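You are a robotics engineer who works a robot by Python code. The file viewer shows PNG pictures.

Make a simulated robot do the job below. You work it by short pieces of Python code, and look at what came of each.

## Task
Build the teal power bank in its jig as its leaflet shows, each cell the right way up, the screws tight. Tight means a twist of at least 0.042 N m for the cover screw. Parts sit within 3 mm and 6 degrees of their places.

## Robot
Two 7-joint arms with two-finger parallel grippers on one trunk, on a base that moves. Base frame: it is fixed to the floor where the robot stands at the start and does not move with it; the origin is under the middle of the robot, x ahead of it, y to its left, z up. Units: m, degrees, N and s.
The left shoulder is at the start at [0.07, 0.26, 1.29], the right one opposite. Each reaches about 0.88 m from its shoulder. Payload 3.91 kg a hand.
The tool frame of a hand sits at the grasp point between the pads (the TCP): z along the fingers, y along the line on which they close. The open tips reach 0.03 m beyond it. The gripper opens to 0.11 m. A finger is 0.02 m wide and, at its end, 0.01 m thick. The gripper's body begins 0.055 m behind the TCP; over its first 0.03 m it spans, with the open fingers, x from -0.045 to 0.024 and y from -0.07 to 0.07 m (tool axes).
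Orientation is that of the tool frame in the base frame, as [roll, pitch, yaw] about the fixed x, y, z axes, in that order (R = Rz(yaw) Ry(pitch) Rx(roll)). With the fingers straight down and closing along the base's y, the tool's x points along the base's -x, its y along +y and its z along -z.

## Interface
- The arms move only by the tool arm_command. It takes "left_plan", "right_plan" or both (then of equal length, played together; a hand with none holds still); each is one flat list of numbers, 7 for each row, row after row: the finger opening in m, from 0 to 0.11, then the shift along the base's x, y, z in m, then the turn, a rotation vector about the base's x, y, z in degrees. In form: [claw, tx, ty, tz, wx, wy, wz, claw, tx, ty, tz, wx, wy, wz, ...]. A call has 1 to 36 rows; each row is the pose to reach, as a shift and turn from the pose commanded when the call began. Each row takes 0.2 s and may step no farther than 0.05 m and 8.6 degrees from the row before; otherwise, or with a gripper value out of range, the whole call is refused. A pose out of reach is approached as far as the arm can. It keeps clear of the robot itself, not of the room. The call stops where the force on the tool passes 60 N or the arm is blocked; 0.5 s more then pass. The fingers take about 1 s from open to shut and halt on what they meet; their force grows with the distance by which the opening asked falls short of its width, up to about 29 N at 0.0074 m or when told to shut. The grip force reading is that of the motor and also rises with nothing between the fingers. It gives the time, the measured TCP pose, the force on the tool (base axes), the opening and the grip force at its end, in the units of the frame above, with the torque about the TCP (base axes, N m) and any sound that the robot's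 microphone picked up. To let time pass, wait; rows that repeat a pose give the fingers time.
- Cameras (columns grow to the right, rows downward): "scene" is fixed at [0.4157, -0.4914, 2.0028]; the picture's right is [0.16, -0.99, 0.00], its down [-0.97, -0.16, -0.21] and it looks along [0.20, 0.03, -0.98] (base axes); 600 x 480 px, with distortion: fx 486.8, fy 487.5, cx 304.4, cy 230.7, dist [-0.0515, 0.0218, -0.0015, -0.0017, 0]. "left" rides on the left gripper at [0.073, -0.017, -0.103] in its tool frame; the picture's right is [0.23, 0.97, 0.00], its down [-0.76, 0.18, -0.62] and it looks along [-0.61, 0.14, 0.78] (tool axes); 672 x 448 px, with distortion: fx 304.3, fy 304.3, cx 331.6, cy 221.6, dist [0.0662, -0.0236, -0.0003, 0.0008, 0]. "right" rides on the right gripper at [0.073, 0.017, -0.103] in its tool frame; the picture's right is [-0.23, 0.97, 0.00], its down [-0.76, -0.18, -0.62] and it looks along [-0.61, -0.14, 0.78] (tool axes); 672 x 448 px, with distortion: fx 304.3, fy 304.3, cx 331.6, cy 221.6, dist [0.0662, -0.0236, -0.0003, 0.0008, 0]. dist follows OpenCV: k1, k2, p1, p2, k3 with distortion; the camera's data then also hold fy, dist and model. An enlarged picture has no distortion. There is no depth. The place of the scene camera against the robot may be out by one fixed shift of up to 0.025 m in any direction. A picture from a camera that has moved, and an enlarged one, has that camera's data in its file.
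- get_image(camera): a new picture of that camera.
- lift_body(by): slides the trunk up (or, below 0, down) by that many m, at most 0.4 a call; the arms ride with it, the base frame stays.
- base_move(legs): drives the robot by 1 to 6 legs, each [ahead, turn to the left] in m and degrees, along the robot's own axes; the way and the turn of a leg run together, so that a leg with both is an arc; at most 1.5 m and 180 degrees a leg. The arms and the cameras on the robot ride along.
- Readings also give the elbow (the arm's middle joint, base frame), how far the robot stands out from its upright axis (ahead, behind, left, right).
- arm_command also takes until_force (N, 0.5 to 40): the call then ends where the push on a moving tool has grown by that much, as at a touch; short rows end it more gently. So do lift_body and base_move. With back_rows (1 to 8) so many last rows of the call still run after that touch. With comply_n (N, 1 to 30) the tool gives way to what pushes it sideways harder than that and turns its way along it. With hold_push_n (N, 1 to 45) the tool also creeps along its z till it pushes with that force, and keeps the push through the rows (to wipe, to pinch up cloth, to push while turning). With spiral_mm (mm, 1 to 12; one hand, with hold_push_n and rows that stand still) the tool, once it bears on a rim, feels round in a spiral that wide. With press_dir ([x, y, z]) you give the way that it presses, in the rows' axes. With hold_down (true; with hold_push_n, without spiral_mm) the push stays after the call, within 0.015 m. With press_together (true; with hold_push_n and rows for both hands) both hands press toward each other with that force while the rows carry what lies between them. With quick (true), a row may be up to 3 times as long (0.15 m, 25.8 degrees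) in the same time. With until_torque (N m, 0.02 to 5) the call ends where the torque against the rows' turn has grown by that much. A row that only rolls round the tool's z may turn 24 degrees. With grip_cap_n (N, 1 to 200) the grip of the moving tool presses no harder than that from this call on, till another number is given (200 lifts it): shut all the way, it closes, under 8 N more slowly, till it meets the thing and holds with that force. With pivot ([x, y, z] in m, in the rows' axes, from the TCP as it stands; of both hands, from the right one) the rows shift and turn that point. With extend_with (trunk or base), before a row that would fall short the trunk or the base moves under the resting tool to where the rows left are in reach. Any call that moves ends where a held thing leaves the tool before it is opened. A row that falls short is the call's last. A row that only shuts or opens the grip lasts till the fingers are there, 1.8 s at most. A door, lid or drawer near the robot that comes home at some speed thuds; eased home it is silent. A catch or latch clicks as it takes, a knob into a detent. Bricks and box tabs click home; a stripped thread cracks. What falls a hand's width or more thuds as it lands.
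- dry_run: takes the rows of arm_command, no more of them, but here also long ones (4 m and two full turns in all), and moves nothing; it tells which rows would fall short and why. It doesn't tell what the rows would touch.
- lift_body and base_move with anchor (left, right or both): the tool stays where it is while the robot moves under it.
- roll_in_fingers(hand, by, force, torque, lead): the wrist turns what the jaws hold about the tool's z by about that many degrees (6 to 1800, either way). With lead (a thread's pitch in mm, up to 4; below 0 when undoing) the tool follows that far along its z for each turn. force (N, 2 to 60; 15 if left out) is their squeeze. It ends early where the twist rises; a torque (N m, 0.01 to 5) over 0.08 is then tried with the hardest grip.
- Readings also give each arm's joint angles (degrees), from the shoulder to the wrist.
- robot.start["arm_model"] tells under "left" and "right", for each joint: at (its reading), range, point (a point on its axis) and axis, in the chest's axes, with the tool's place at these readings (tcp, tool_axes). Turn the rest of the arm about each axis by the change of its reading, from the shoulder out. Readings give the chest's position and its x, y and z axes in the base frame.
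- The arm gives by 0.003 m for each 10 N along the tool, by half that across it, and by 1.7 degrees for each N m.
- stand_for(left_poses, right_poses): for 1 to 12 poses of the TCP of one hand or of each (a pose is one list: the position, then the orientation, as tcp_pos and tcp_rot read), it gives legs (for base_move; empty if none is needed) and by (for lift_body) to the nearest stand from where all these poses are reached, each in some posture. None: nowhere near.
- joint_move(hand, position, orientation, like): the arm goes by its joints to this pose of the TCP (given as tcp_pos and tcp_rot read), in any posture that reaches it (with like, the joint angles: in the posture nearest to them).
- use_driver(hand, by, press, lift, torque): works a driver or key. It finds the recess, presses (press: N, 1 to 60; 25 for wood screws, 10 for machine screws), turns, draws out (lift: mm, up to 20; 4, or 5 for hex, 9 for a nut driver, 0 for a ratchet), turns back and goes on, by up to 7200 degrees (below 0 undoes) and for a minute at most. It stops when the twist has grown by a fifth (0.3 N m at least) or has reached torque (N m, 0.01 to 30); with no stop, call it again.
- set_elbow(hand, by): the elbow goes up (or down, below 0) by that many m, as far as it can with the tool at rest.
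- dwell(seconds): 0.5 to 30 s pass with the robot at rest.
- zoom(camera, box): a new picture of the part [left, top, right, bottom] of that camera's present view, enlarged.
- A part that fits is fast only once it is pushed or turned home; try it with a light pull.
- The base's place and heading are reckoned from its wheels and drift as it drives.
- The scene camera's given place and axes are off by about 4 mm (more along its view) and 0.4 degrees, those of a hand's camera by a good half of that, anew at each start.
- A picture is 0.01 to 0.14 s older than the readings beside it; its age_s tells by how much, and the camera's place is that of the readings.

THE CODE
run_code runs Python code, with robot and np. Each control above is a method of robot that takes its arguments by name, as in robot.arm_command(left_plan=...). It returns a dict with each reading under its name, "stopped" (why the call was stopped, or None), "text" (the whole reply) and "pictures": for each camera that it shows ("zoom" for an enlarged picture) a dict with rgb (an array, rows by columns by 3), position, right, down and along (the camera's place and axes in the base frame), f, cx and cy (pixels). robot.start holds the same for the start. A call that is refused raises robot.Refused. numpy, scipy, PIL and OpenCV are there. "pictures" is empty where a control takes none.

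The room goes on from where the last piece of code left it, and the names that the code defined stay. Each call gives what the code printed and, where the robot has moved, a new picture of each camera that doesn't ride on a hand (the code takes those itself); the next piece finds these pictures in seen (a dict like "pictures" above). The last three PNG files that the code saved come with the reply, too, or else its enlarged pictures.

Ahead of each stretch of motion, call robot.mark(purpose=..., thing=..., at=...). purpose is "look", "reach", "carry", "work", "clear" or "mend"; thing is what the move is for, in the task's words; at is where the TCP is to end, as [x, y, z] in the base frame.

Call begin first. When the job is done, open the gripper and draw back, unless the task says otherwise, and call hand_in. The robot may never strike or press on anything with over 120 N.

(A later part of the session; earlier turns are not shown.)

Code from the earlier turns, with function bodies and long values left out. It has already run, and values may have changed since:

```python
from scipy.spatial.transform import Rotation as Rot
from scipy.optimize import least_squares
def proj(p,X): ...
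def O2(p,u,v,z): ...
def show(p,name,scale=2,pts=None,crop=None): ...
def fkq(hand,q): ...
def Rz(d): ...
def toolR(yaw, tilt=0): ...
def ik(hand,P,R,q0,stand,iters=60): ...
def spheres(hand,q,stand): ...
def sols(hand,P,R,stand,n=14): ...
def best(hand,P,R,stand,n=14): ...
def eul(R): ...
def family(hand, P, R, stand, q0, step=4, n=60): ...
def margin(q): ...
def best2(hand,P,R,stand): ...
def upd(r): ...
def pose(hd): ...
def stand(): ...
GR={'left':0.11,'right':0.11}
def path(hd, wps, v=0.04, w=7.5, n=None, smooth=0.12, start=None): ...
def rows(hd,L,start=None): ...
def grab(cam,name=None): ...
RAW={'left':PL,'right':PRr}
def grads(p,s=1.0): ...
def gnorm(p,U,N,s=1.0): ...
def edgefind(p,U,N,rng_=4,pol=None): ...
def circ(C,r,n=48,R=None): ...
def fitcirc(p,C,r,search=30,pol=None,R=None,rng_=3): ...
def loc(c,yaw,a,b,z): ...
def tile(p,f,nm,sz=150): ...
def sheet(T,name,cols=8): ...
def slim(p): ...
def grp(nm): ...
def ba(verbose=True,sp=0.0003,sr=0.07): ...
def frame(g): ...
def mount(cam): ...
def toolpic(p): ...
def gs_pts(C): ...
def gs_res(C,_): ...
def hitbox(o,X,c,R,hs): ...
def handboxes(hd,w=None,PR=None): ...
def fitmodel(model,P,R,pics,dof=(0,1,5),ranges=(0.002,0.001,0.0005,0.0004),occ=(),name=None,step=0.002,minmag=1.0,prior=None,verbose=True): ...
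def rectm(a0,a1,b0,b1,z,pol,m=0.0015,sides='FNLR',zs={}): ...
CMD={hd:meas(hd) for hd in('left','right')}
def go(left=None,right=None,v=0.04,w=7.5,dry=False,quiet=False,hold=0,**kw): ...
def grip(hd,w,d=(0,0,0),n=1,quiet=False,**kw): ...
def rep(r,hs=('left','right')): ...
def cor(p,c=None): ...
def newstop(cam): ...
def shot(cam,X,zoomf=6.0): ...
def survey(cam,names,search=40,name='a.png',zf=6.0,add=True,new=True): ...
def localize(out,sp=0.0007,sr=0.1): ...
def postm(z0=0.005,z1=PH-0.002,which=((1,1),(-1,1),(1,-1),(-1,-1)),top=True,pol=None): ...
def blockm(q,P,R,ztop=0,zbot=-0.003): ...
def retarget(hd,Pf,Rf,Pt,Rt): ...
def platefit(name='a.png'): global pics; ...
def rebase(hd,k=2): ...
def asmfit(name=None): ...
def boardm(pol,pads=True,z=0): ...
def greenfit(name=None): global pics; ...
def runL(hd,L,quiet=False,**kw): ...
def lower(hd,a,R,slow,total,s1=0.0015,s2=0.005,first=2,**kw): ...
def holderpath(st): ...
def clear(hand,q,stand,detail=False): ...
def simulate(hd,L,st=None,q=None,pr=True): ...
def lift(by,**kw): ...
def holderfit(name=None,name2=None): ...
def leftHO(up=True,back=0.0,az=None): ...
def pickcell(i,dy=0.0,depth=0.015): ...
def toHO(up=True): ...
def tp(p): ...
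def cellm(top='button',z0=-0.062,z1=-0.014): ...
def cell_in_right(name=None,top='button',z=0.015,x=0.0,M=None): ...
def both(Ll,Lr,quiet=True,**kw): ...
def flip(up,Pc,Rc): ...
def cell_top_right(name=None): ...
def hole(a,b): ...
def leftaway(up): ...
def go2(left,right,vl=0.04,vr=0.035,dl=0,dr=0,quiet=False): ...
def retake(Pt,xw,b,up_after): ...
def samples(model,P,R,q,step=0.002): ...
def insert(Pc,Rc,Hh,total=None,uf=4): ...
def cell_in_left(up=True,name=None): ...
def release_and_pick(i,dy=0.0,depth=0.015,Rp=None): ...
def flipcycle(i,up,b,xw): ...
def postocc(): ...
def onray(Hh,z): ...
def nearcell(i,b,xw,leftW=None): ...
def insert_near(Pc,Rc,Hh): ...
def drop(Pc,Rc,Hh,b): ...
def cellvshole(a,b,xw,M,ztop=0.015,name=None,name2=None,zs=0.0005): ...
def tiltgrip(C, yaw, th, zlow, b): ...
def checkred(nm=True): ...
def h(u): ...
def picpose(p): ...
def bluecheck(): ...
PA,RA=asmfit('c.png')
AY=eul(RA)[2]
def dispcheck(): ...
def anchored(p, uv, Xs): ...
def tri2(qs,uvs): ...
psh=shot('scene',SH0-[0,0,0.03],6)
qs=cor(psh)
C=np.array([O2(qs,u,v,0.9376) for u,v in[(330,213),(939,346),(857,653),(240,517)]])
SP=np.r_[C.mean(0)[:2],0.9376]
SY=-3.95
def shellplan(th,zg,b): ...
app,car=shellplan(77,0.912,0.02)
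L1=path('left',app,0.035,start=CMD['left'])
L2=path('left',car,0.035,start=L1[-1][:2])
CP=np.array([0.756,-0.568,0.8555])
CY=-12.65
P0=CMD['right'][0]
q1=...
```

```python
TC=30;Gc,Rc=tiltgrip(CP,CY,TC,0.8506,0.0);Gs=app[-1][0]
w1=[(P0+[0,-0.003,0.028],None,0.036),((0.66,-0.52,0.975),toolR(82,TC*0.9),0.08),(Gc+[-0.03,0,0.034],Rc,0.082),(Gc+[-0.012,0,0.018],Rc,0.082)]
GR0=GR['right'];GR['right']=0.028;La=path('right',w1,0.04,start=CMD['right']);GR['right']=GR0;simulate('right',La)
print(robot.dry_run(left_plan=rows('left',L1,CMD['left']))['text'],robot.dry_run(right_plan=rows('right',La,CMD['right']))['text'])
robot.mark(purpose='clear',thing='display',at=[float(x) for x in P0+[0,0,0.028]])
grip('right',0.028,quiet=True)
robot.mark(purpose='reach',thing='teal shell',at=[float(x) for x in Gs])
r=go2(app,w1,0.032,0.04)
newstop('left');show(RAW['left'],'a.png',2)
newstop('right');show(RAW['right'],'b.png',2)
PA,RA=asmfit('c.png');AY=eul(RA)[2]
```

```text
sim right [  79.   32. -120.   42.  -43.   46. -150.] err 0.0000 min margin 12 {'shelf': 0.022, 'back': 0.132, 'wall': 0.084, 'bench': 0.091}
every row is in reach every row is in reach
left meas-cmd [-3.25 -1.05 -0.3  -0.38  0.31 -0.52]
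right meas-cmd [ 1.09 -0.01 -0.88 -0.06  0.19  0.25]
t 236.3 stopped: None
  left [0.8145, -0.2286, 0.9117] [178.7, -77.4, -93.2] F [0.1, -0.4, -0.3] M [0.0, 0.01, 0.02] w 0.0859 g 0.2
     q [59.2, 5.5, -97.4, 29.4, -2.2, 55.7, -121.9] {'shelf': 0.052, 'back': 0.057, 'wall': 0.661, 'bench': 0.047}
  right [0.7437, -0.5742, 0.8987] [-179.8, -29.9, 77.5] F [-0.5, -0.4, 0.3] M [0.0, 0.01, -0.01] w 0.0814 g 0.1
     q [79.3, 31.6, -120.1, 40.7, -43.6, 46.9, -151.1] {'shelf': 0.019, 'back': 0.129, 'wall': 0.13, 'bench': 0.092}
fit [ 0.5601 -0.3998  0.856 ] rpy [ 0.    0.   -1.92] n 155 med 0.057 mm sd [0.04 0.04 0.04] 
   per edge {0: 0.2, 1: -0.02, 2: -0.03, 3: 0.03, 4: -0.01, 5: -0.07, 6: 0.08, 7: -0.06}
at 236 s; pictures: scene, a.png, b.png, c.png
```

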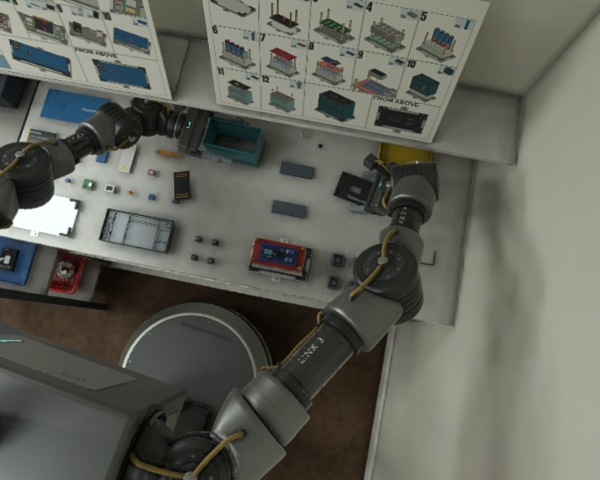

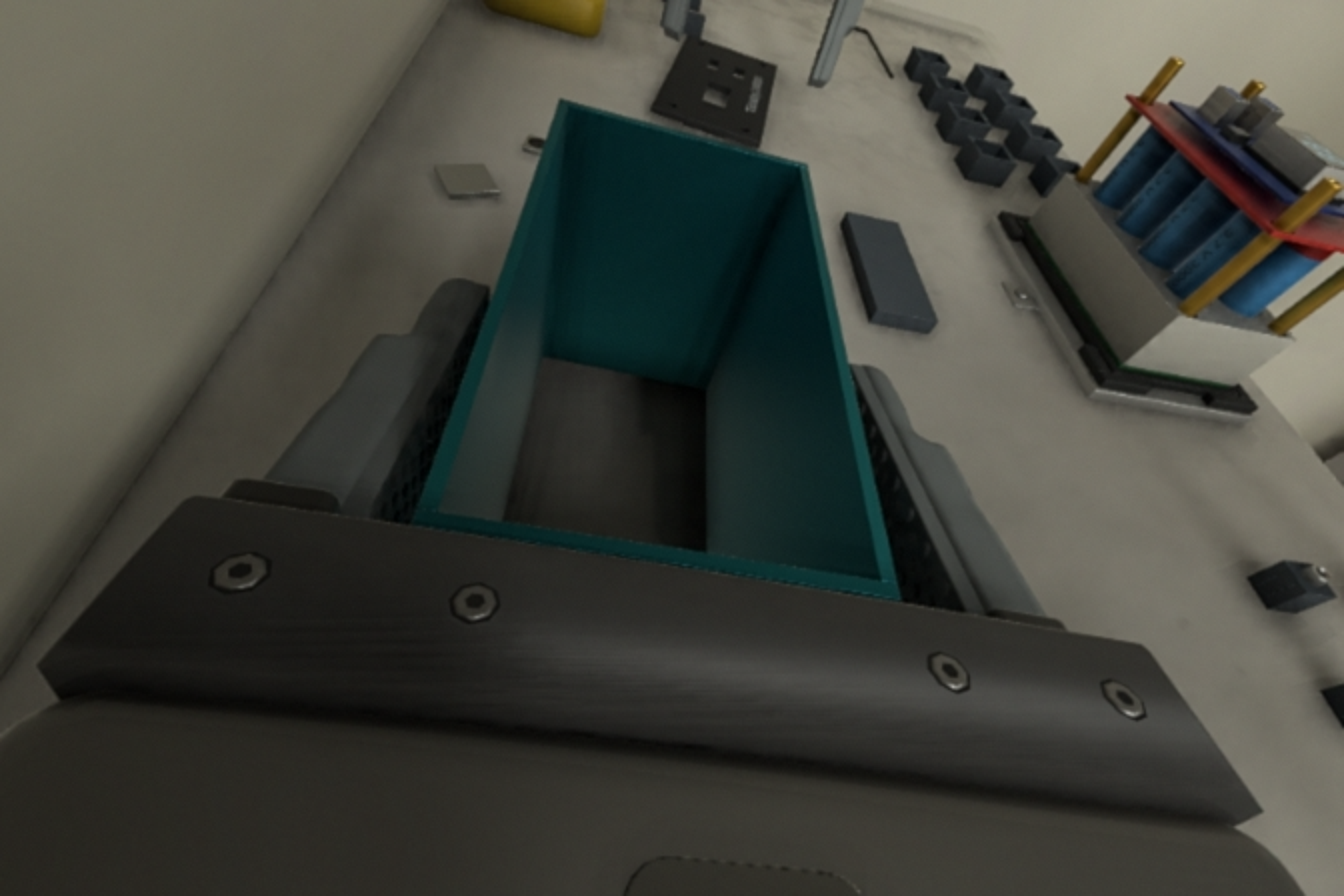

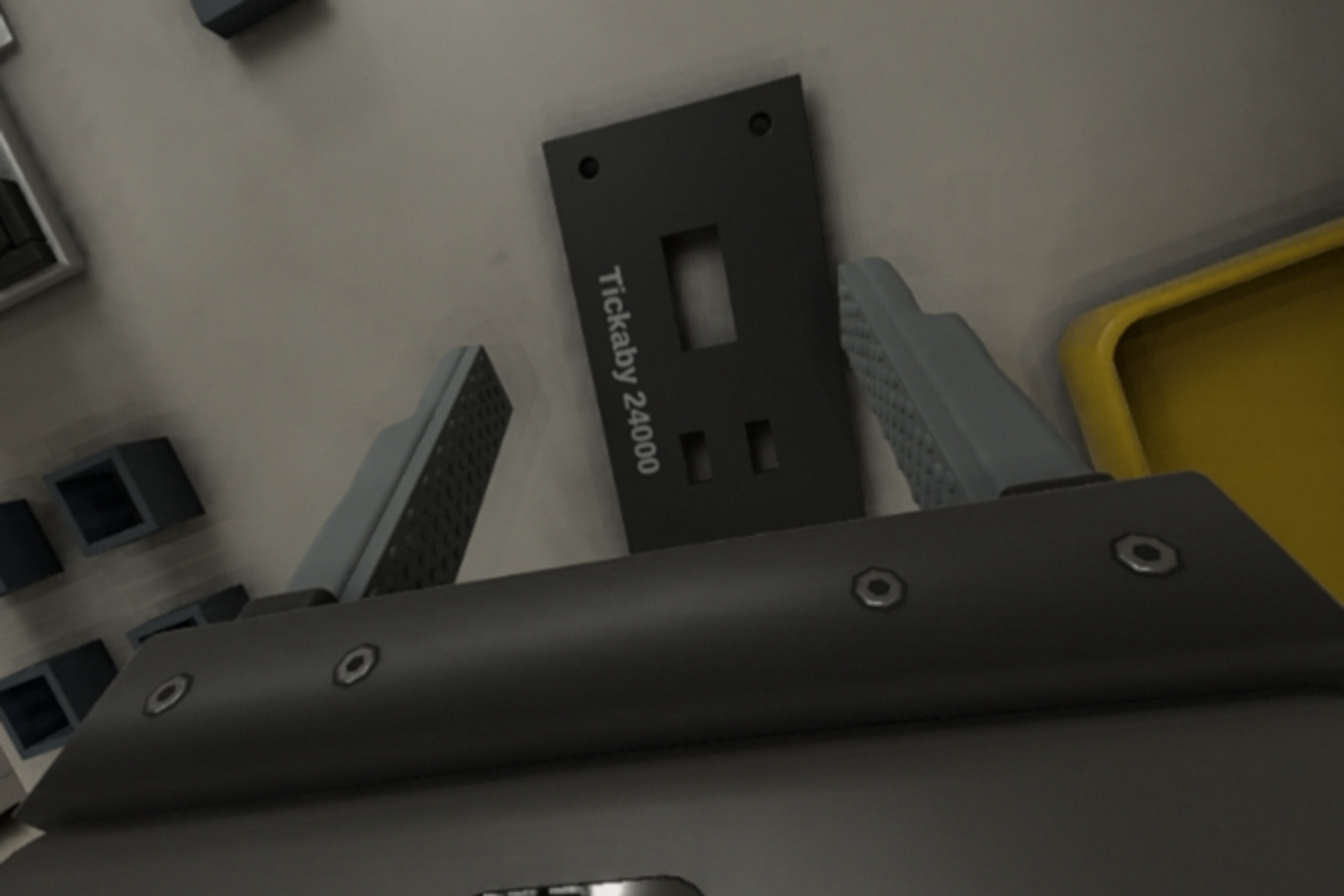

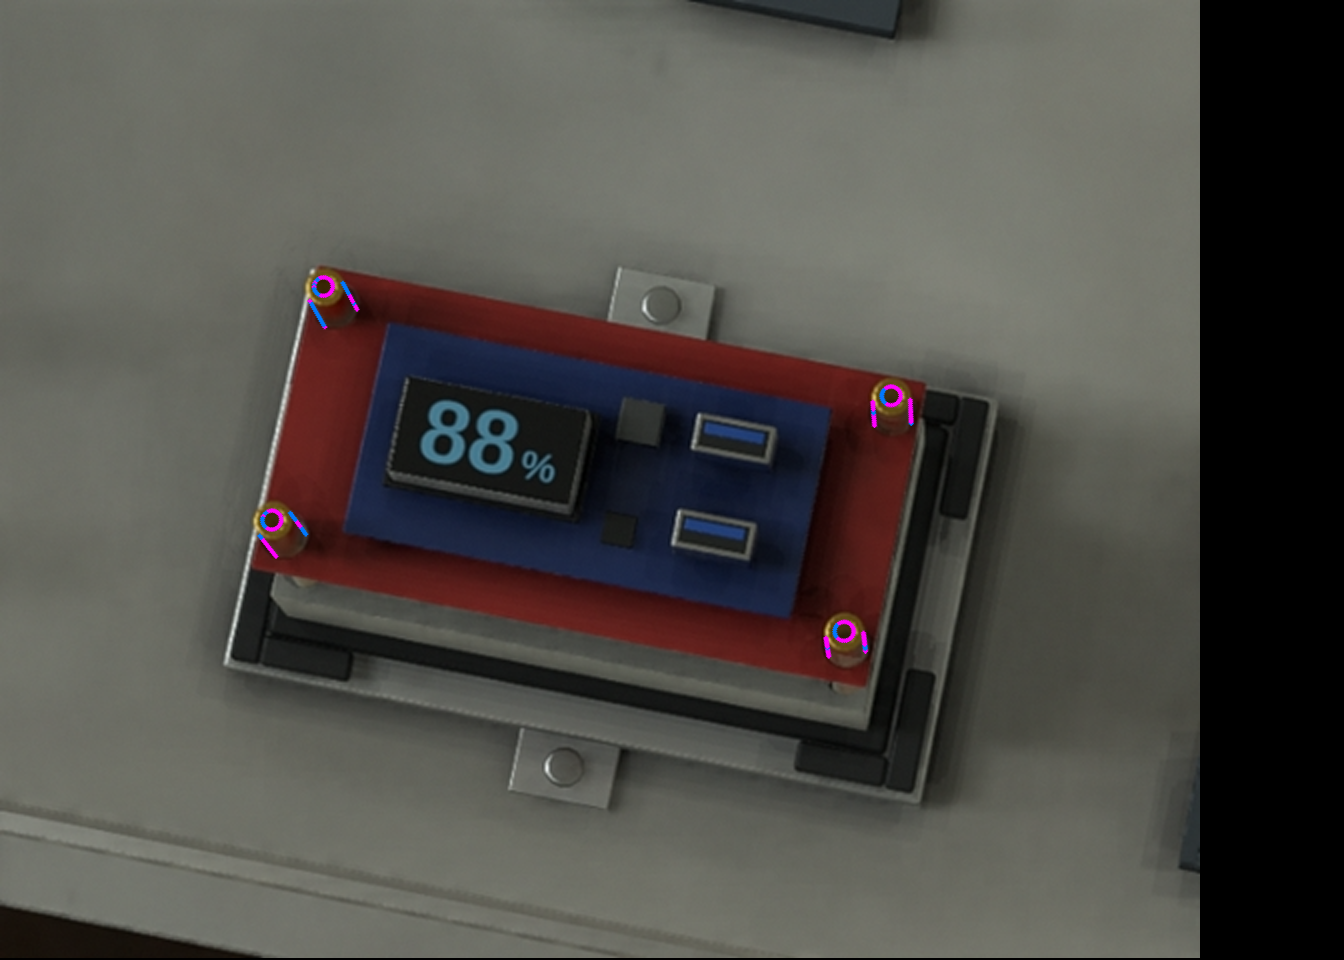

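```python
def shellpics():
    Pt,Rt=picpose(RAW['left'])
    return [shot('left',Pt+Rt@np.array(x),2.6) for x in ([0.008,0,0.07],[0.02,0,-0.01])]
pics=shellpics();show(pics[0],'b.png',2);show(pics[1],'c.png',2)
shellH=rectm(-.033,.033,-.062,.062,0,(1,0,0),sides='FNR')+[('seg',(-0.028,0.0595,0),(0.028,0.0595,0),(0,-1,0),None),('seg',(-0.028,-0.0595,-0.088),(0.028,-0.0595,-0.088),(0,1,0),(1,0,0))]
Pt,Rt=picpose(pics[0])
Ps,Rs=fitmodel(shellH,SP,Rz(SY),pics,dof=(0,1,2,5),ranges=(0.003,0.0015,0.0007,0.0004),name='a.png')
print(Rt.T@(Ps-Pt),Pt,np.round(eul(Rt.T@Rs),2))
```

```text
fit [ 0.8154 -0.2477  0.9357] rpy [ 0.    0.   -3.82] n 225 med 0.044 mm sd [0.03 0.11 0.06 0.06] 
   per edge {0: -0.03, 1: -0.01, 2: 0.07, 3: -0.06, 4: -0.39}
[ 0.0282 -0.0036  0.0127] [ 0.8131 -0.229   0.911 ] [-102.59    0.61  -89.87]
at 236 s; pictures: b.png, c.png, a.png
```

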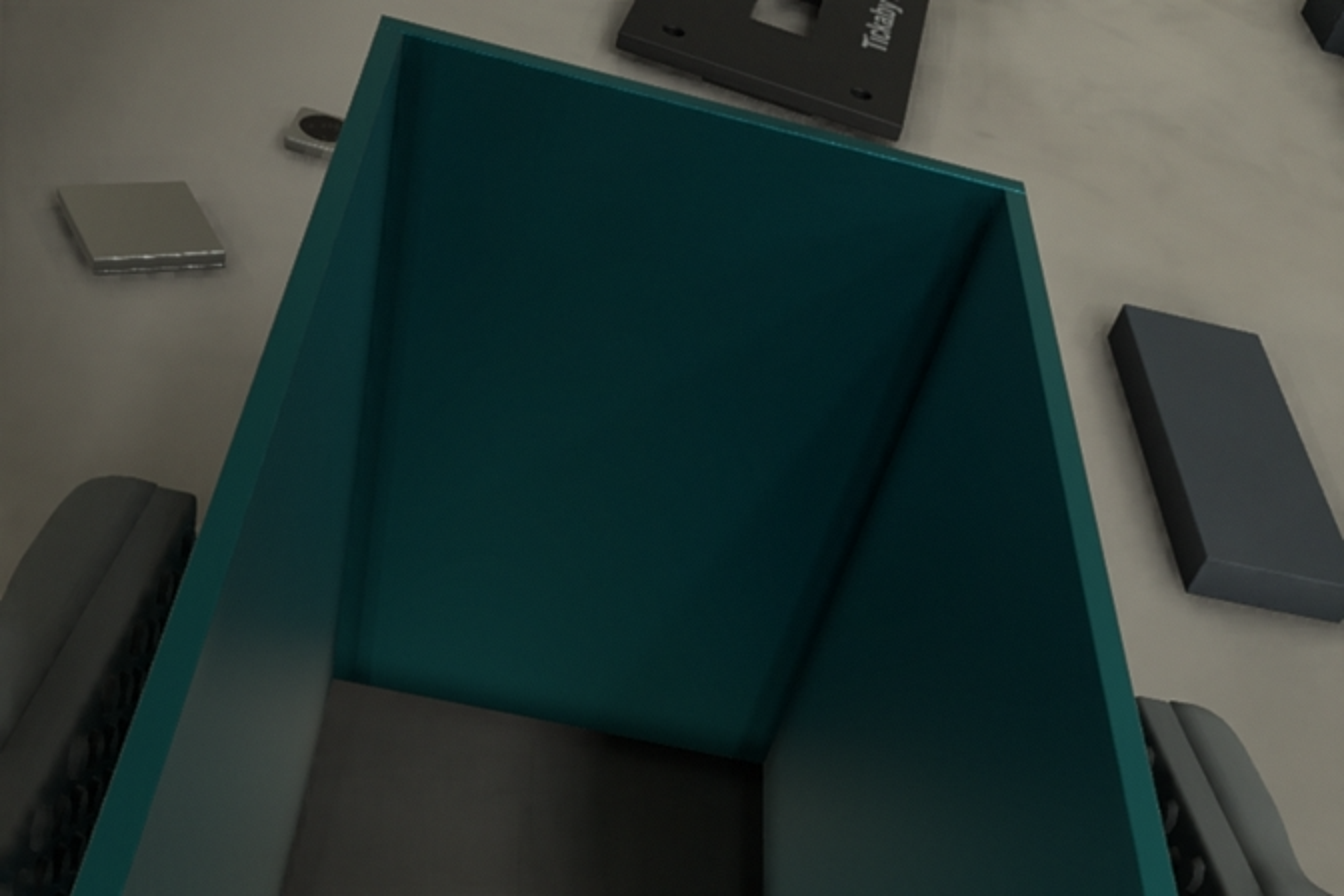

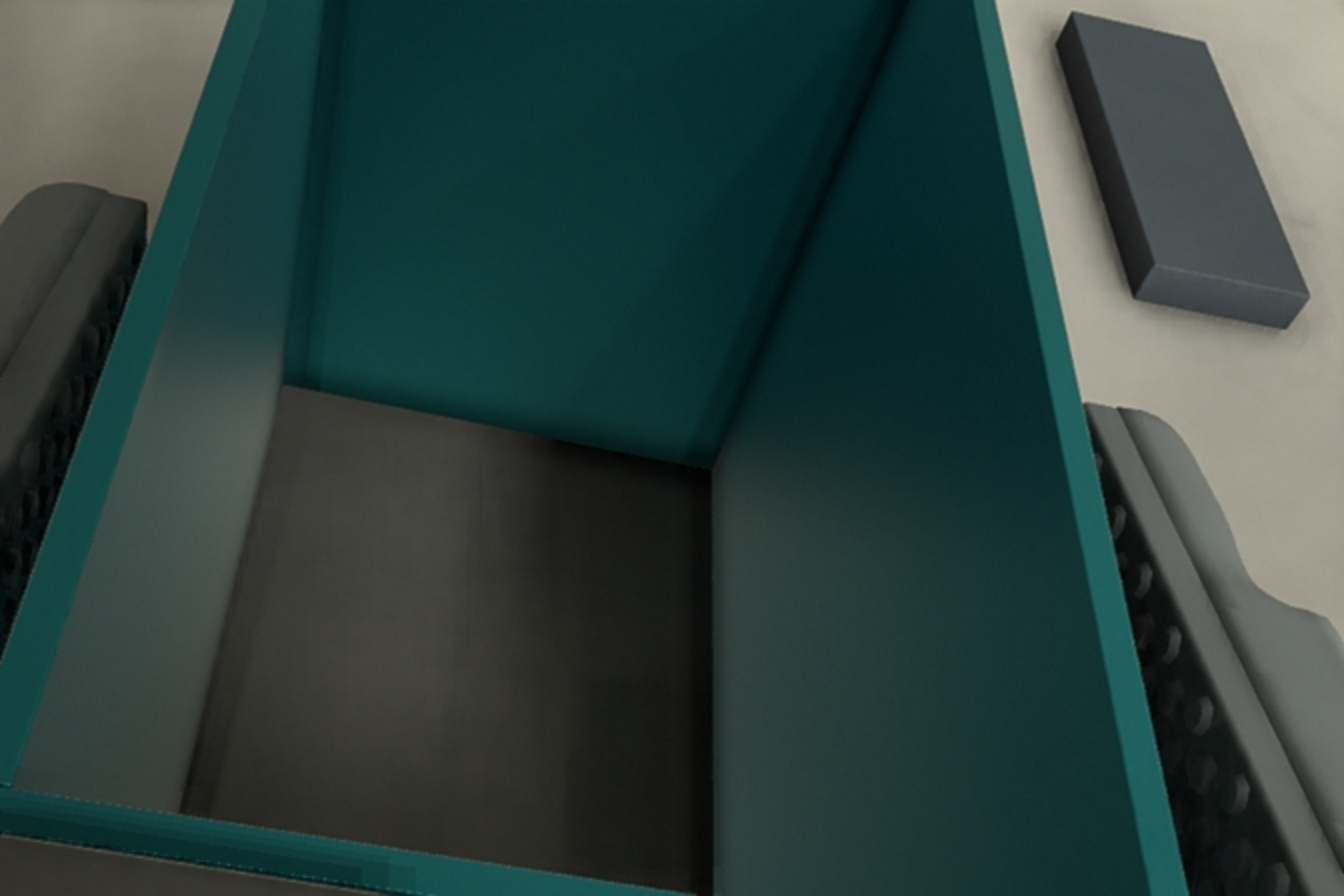

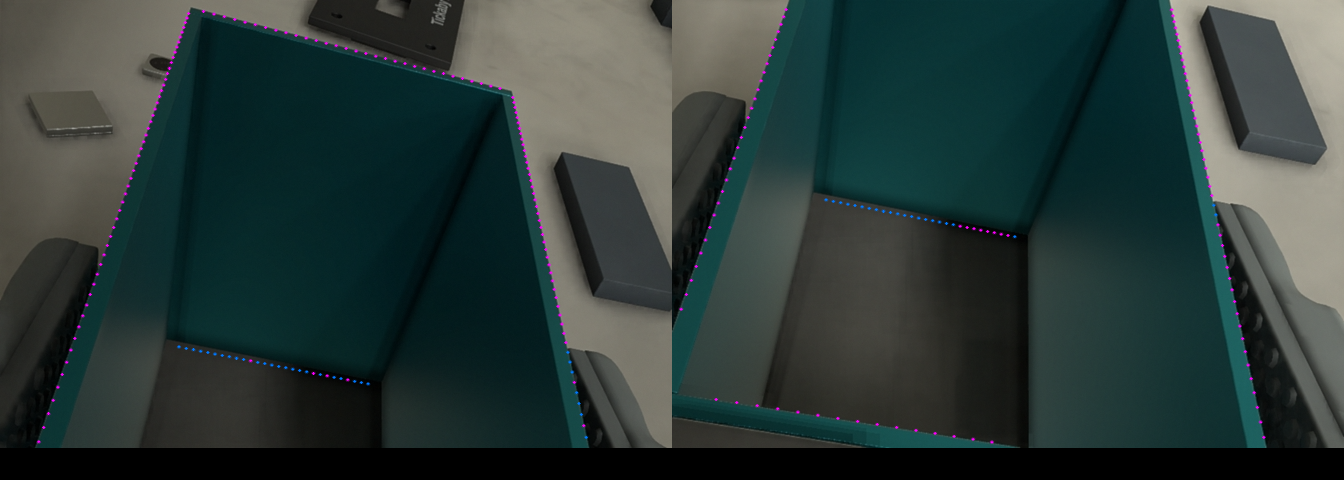

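```python
P0,R0=CMD['left'];R1=Rot.from_rotvec([0,-0.3,0.15],degrees=True).as_matrix()@R0
L=[(P0+[0.0015,0,0],R1,0.080),(P0+[0.0028,0,0],R1,0.073),(P0+[0.0028,0,0],R1,0.055)]
r=runL('left',L)
newstop('left');pics=shellpics();Pt,Rt=picpose(pics[0])
shellH=shellH[:4]
Ps,Rs=fitmodel(shellH,Ps,Rs,pics,dof=(0,1,2,5),ranges=(0.003,0.0015,0.0007,0.0004),name='a.png')
Ps6,Rs6=fitmodel(shellH,Ps,Rs,pics,dof=(0,1,2,3,4,5),ranges=(0.0007,0.0004))
INL=(Rt.T@(Ps-Pt),Rt.T@Rs);print(INL[0],Pt,np.round(eul(INL[1]),2))
pc=shot('left',CP+[0,0.06,0],8);show(pc,'b.png',2)
```

```text
left meas-cmd [-1.35 -1.05  0.   -0.41  0.13 -0.62]
t 237.5 stopped: None
  left [0.8192, -0.2286, 0.912] [-179.1, -77.4, -95.3] F [-0.1, -0.8, 1.1] M [0.06, 0.03, 0.05] w 0.0654 g 29.4
     q [59.3, 4.6, -97.6, 27.1, -2.0, 57.0, -122.0] {'shelf': 0.051, 'back': 0.053, 'wall': 0.662, 'bench': 0.048}
fit [ 0.8161 -0.2458  0.936 ] rpy [ 0.    0.   -4.36] n 222 med 0.036 mm sd [0.04 0.18 0.06 0.05] 
   per edge {0: -0.01, 1: -0.0, 2: 0.02, 3: -0.35}
fit [ 0.8161 -0.2454  0.936 ] rpy [-0.14 -0.12 -4.33] n 222 med 0.011 mm sd [0.04 0.12 0.07 0.05 0.16 0.05] 
   per edge {0: 0.0, 1: 0.0, 2: 0.0, 3: -0.0}
[0.0279 0.0003 0.0132] [ 0.818  -0.2269  0.9116] [-102.64   -0.06  -90.28]
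at 238 s; pictures: scene, a.png, b.png
```

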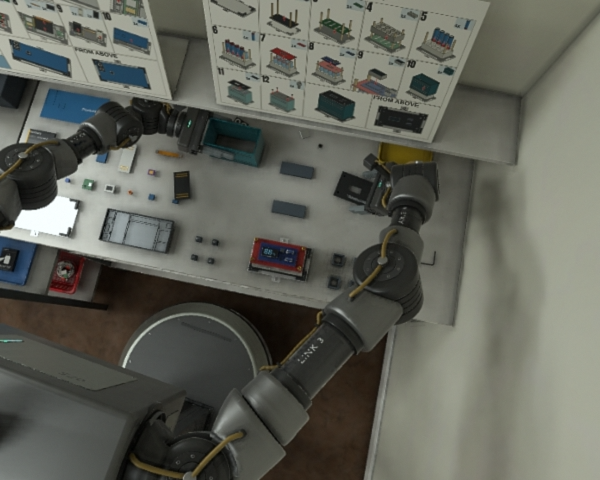

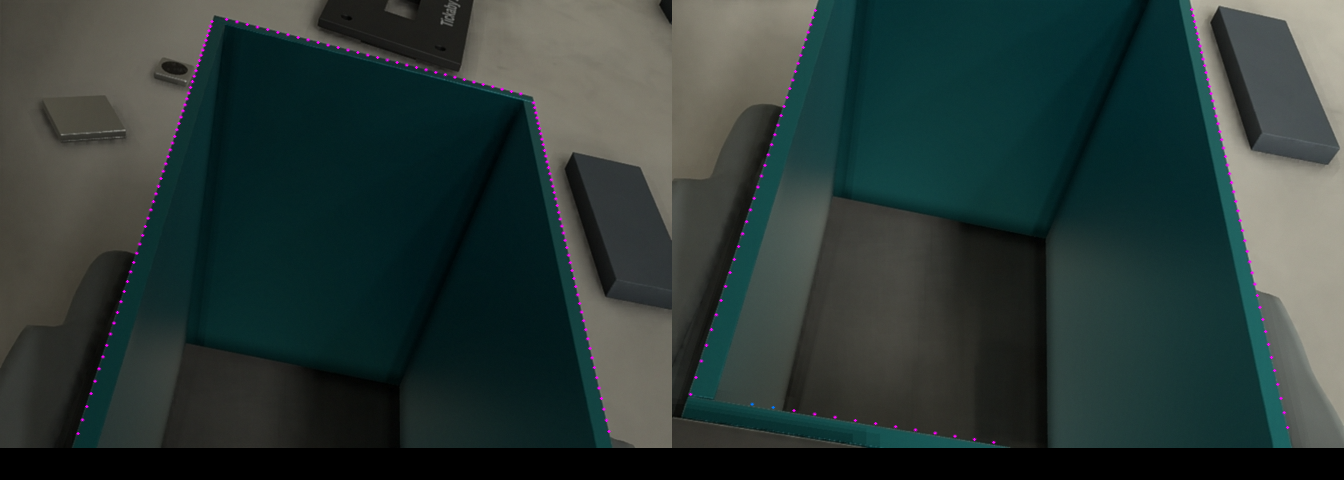

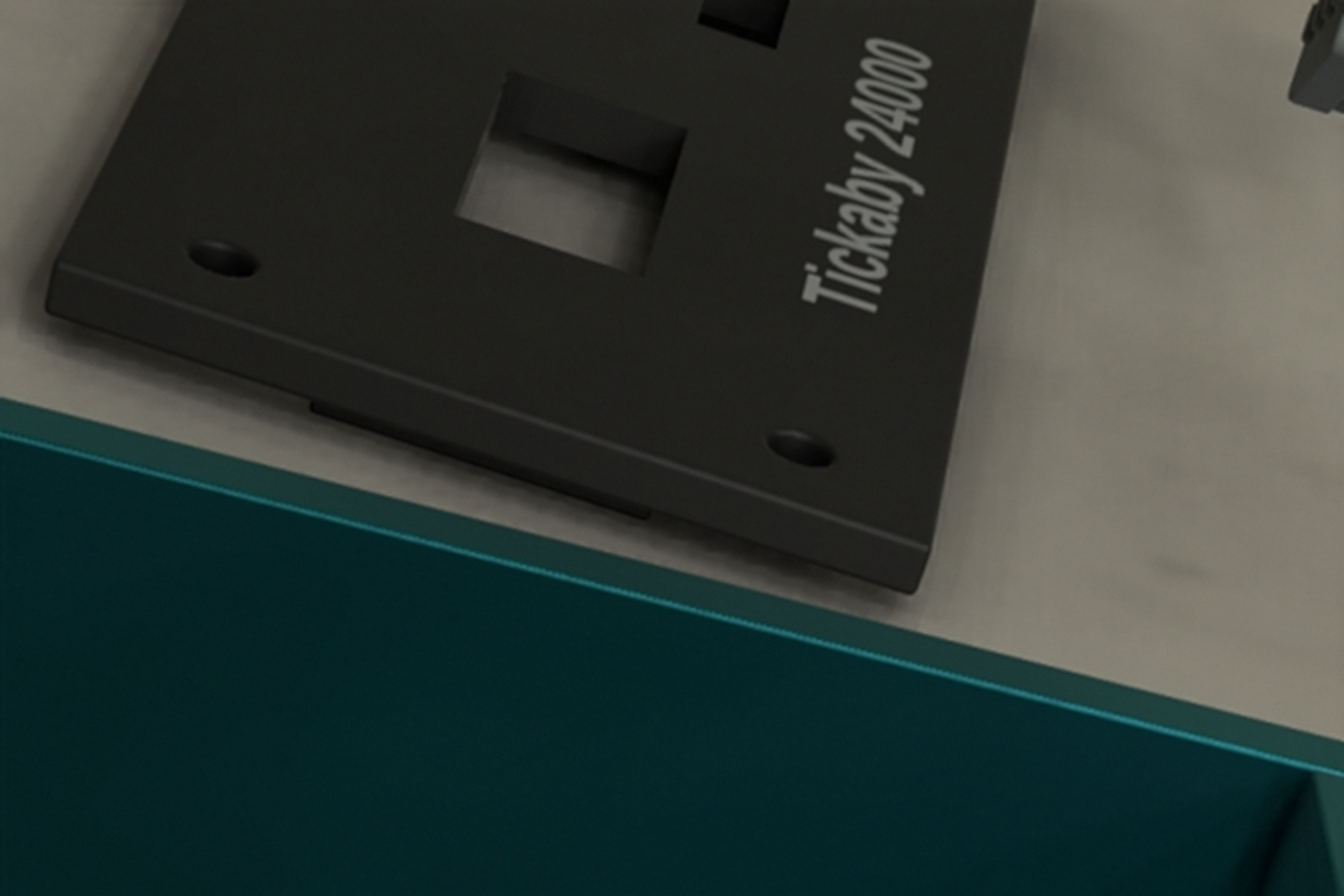

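```python
SHH=0.0872
Rj=RA@Rs.T@Rt;Hj=np.r_[PA[:2],0.954+SHH]-Rj@INL[0];print(Hj,np.round(eul(Rj),2))
Rj=Rot.from_rotvec([0.2,-0.1,0.3],degrees=True).as_matrix()@Rj
P0=CMD['left'][0]
car=[(P0+[-0.004,0,0.014],None,None),((0.735,-0.235,0.945),None,None),((0.66,-0.26,1.036),Rj,None),(Hj+[0.008,0.012,0.016],Rj,None),(Hj,Rj,None)]
L=path('left',car,0.035,start=CMD['left']);simulate('left',L);print(len(L))
for P_,R_,_ in L: c=P_+R_@INL[0];print((c-[PA[0],PA[1],SHH]).round(3),end=' ')
robot.mark(purpose='carry',thing='teal shell',at=[float(x) for x in Hj-[0,0,0.094]])
r=runL('left',L)
newstop('left');show(RAW['left'],'a.png',2)
p=shot('scene',np.r_[PA[:2],0.98],6);show(p,'b.png',2)
```

```text
[ 0.5612 -0.3808  1.0169] [-178.69  -77.36  -93.2 ]
sim left [  57.    8.  -97.   97.   -0.  -11. -122.] err 0.0000 min margin 31 {'shelf': 0.032, 'back': 0.055, 'wall': 0.503, 'bench': 0.057}
13
[0.256 0.153 0.857] [0.235 0.151 0.867] [0.201 0.148 0.875] [0.171 0.144 0.889] [0.148 0.137 0.913] [0.127 0.13  0.939] [0.105 0.121 0.963] [0.083 0.102 0.972] [0.061 0.075 0.972] [0.039 0.049 0.971] [0.017 0.023 0.969] [0.003 0.005 0.96 ] [ 0.    -0.     0.954] left meas-cmd [-2.59 -0.65 -1.08 -0.23  0.37 -0.58]
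t 240.6 stopped: None
  left [0.5586, -0.3815, 1.0158] [-179.9, -77.4, -92.3] F [-0.8, -0.7, -1.4] M [0.04, -0.01, 0.01] w 0.0654 g 29.2
     q [57.3, 8.2, -96.9, 96.2, 0.1, -10.5, -122.2] {'shelf': 0.147, 'back': 0.293, 'wall': 0.501, 'bench': 0.151}
at 241 s; pictures: scene, a.png, b.png
```

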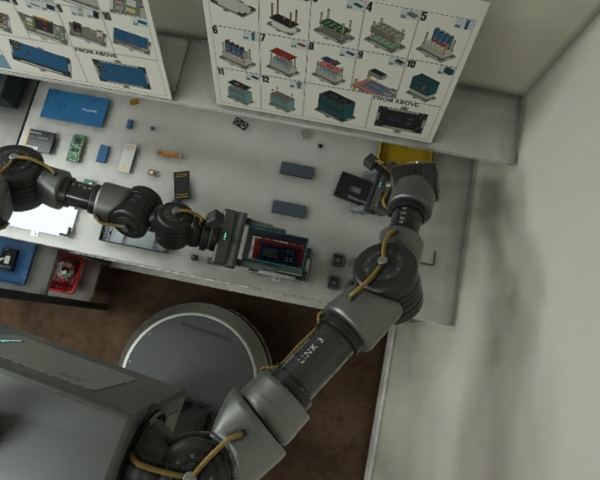

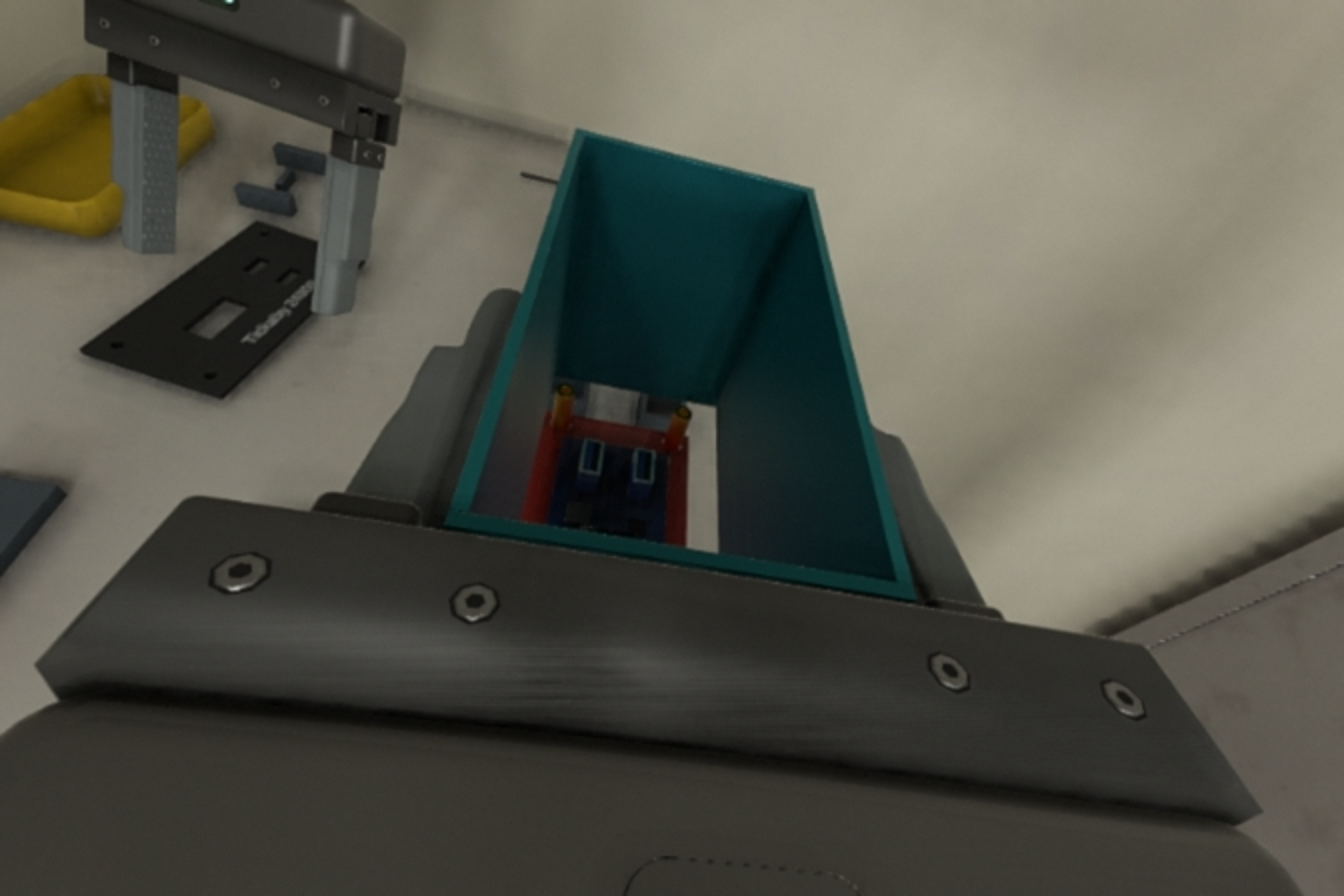

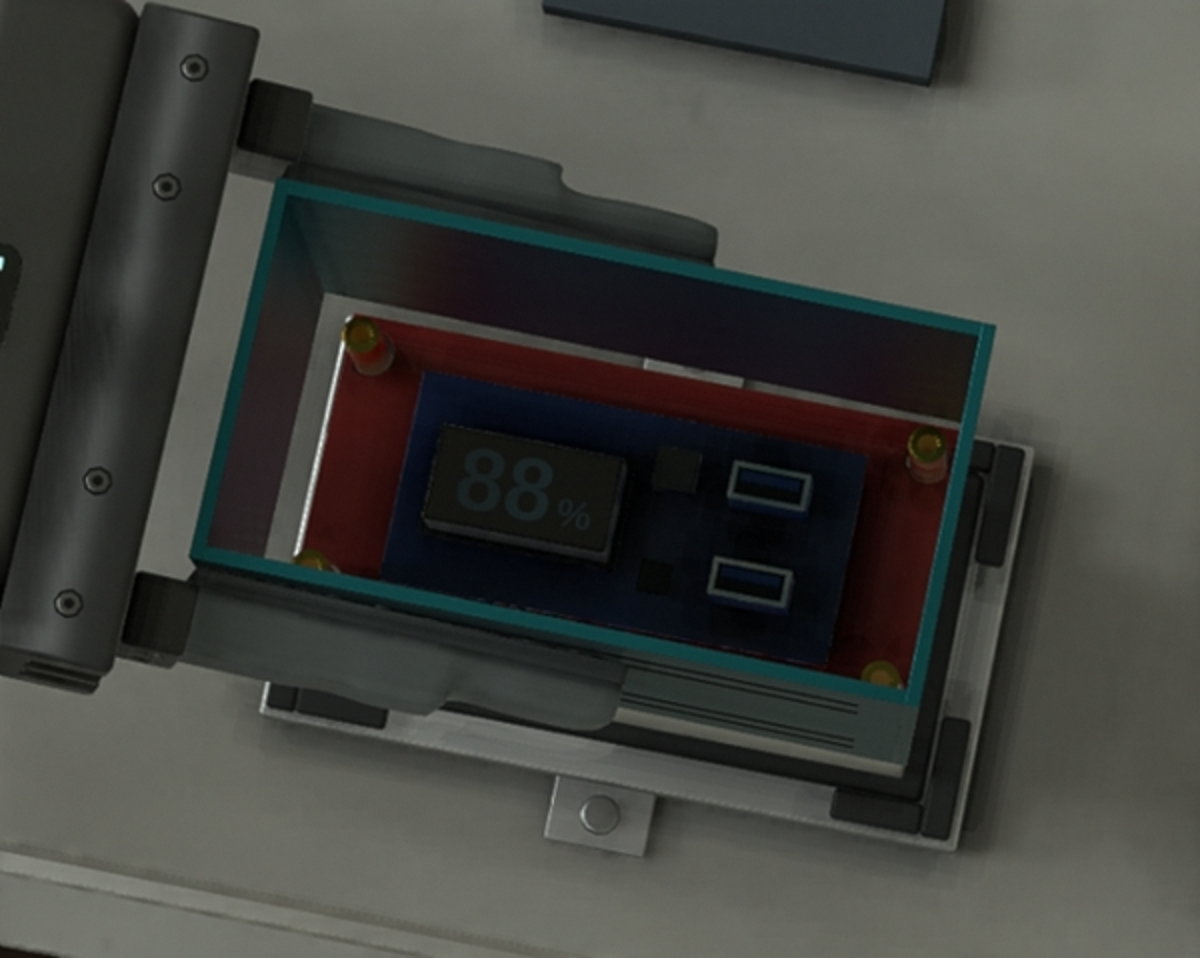

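```python
def shellmodel(t=0.0025,H=SHH,bottom=True):
    a,b=0.033,0.062;ai,bi=a-t,b-t;TP=(1,-1,-1)
    M=rectm(-a,a,-b,b,0,TP)+[(s[0],s[1],s[2],tuple(-np.array(s[3])),TP) for s in rectm(-ai,ai,-bi,bi,0,TP)]
    if bottom: M+=[('seg',(ai,-0.055,-H),(ai,0.057,-H),(-1,0,0),(1,1,1)),('seg',(-0.012,bi,-H),(0.028,bi,-H),(0,-1,0),(1,1,1)),('seg',(-a,-0.058,-H),(-a,-0.012,-H),(-1,0,0),(1,1,.3))]
    return M
def shellcheck(bottom=True):
    newstop('left');pics=shellpics();Pt,Rt=picpose(pics[0])
    Ph,Rh=fitmodel(shellH,Pt+Rt@INL[0],Rt@INL[1],pics,dof=(0,1,2,3,4,5),ranges=(0.001,0.0005,0.0004))
    p=shot('scene',np.r_[PA[:2],0.97],6)
    Ps,Rs=fitmodel(shellmodel(bottom=bottom),Ph,Rh,[p],dof=(0,1,3,4,5) if bottom else (0,1,5),ranges=(0.0015,0.001,0.0006),name='b.png')
    print('top-asm mm',((Ps-PA)*1e3)[:2].round(2),'bottom-asm',((Ps+Rs@[0,0,-SHH]-PA)*1e3)[:2].round(2),'bottom z',round(Ps[2]-SHH,4),'yaw',round(eul(Rs)[2]-AY,2))
    return Ps,Rs,Ph,Rh
Ps,Rs,Ph,Rh=shellcheck()
pA=shot('scene',np.r_[PA[:2],0.93],6)
```

```text
fit [ 0.5559 -0.4016  1.0408] rpy [-1.83  1.36 -2.94] n 105 med 0.031 mm sd [0.25 0.51 1.02 1.4  1.4  0.31] 
   per edge {0: -0.0, 1: 0.0, 3: 0.0}
fit [ 0.5564 -0.4022  1.0408] rpy [-0.92  1.46 -2.67] n 314 med 0.071 mm sd [0.02 0.05 0.07 0.24 0.05] 
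   per edge {0: 0.01, 1: -0.04, 2: -0.61, 3: 0.08, 4: 0.05, 5: -0.02, 6: 0.05, 7: 0.19, 9: 0.08}
top-asm mm [-3.75 -2.39] bottom-asm [-6.03 -3.69] bottom z 0.9536 yaw -0.75
at 241 s; pictures: b.png
```

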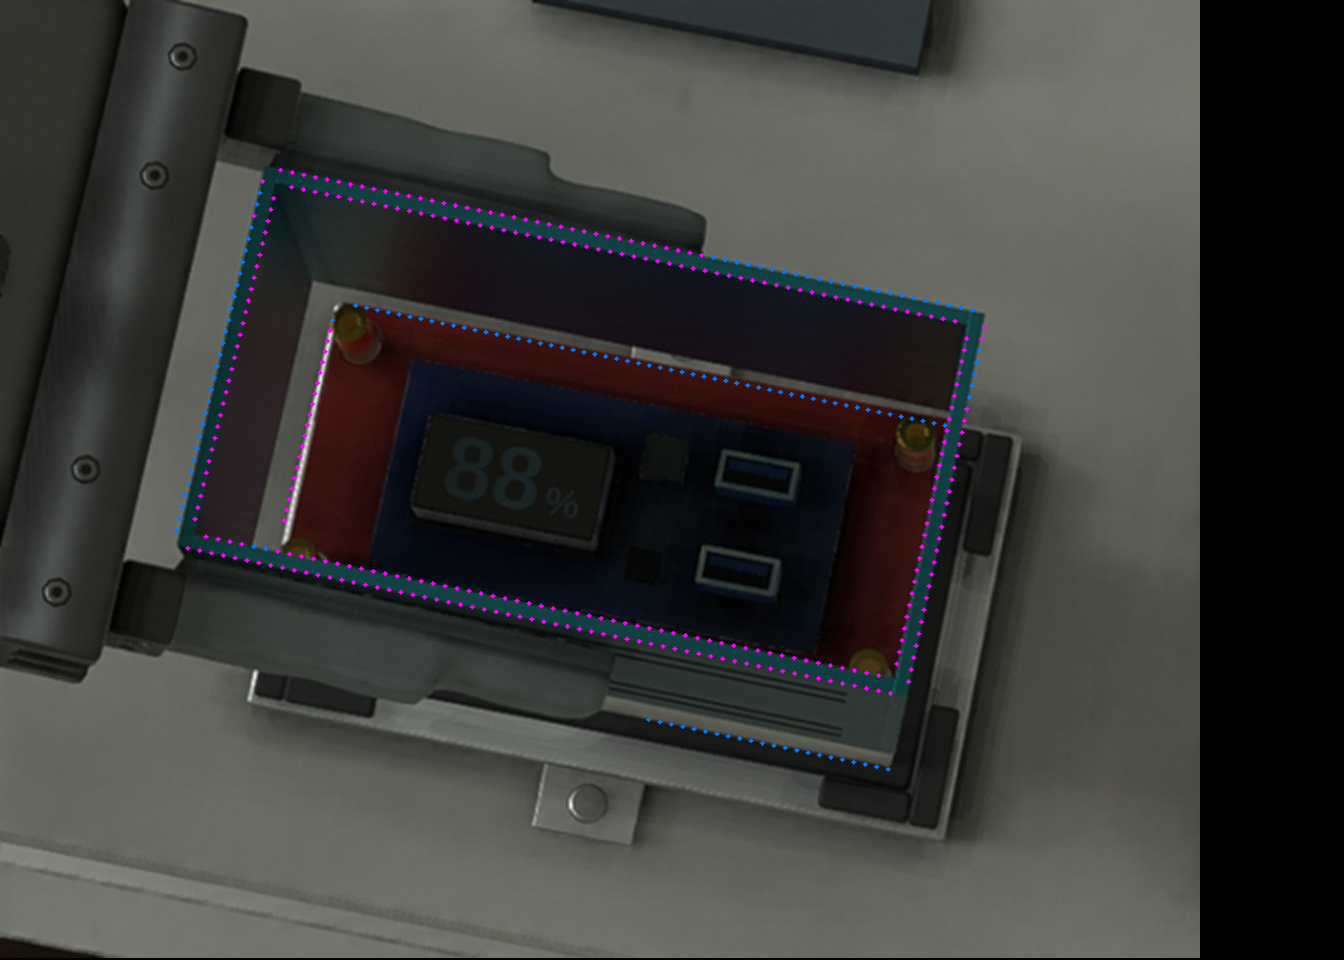

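```python
def pnp(P,R,obs):
    def res(x):
        R_=Rot.from_rotvec(x[3:]).as_matrix()@R
        return np.concatenate([proj(q,(P+x[:3]+R_@np.array(X))[None])[0]-[h(u),h(v)] for q,X,(u,v) in obs])
    s=least_squares(res,np.zeros(6),x_scale=1e-3);print('pnp rms',np.sqrt(np.mean(s.fun**2)).round(2))
    return P+s.x[:3],Rot.from_rotvec(s.x[3:]).as_matrix()@R
ql=cor(RAW['left']);Pt,Rt=picpose(RAW['left'])
obs=[(ql,(.033,-.062,0),(575,128)),(ql,(-.033,-.062,0),(813,188)),(ql,(.0305,.0595,0),(469,512)),(ql,(-.0305,.0595,0),(897,581)),(ql,(.0305,-.0595,-SHH),(557,377)),(ql,(-.0305,-.0595,-SHH),(716,404))]
Ph,Rh=pnp(Pt+Rt@INL[0],Rt@INL[1],obs);print(Ph,np.round(eul(Rh),2))
pics=shellpics()
Ph,Rh=fitmodel(shellH+[('seg',(-0.028,-0.0595,-SHH),(0.028,-0.0595,-SHH),(0,1,0),(1,0,0))],Ph,Rh,pics,dof=(0,1,2,3,4,5),ranges=(0.001,0.0005,0.0004),name='a.png')
print(Rt.T@(Ph-Pt),INL[0],np.round(eul(Rt.T@Rh),2))
p=shot('scene',np.r_[PA[:2],0.97],6)
Ps,Rs=fitmodel(shellmodel(),Ph,Rh,[p],dof=(0,1,3,4,5),ranges=(0.002,0.001,0.0006),name='b.png')
```

```text
pnp rms 0.67
[ 0.5566 -0.4017  1.0372] [ 1.78  0.48 -2.13]
fit [ 0.5565 -0.4017  1.0371] rpy [ 1.67  0.06 -2.08] n 271 med 0.045 mm sd [0.05 0.12 0.1  0.04 0.21 0.06] 
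   per edge {0: 0.0, 1: -0.0, 2: -0.36, 3: -0.03, 4: -0.01}
[0.0246 0.0004 0.015 ] [0.0279 0.0003 0.0132] [-100.69    0.06  -90.11]
fit [ 0.5569 -0.4019  1.0371] rpy [ 2.13 -0.02 -2.22] n 394 med 0.044 mm sd [0.02 0.05 0.05 0.03 0.03] 
   per edge {0: -0.06, 1: -0.07, 2: 0.52, 3: 0.03, 4: 0.05, 5: 0.01, 6: 0.21, 7: 0.15, 8: -0.0, 9: -0.0, 10: -0.01}
at 241 s; pictures: a.png, b.png
```

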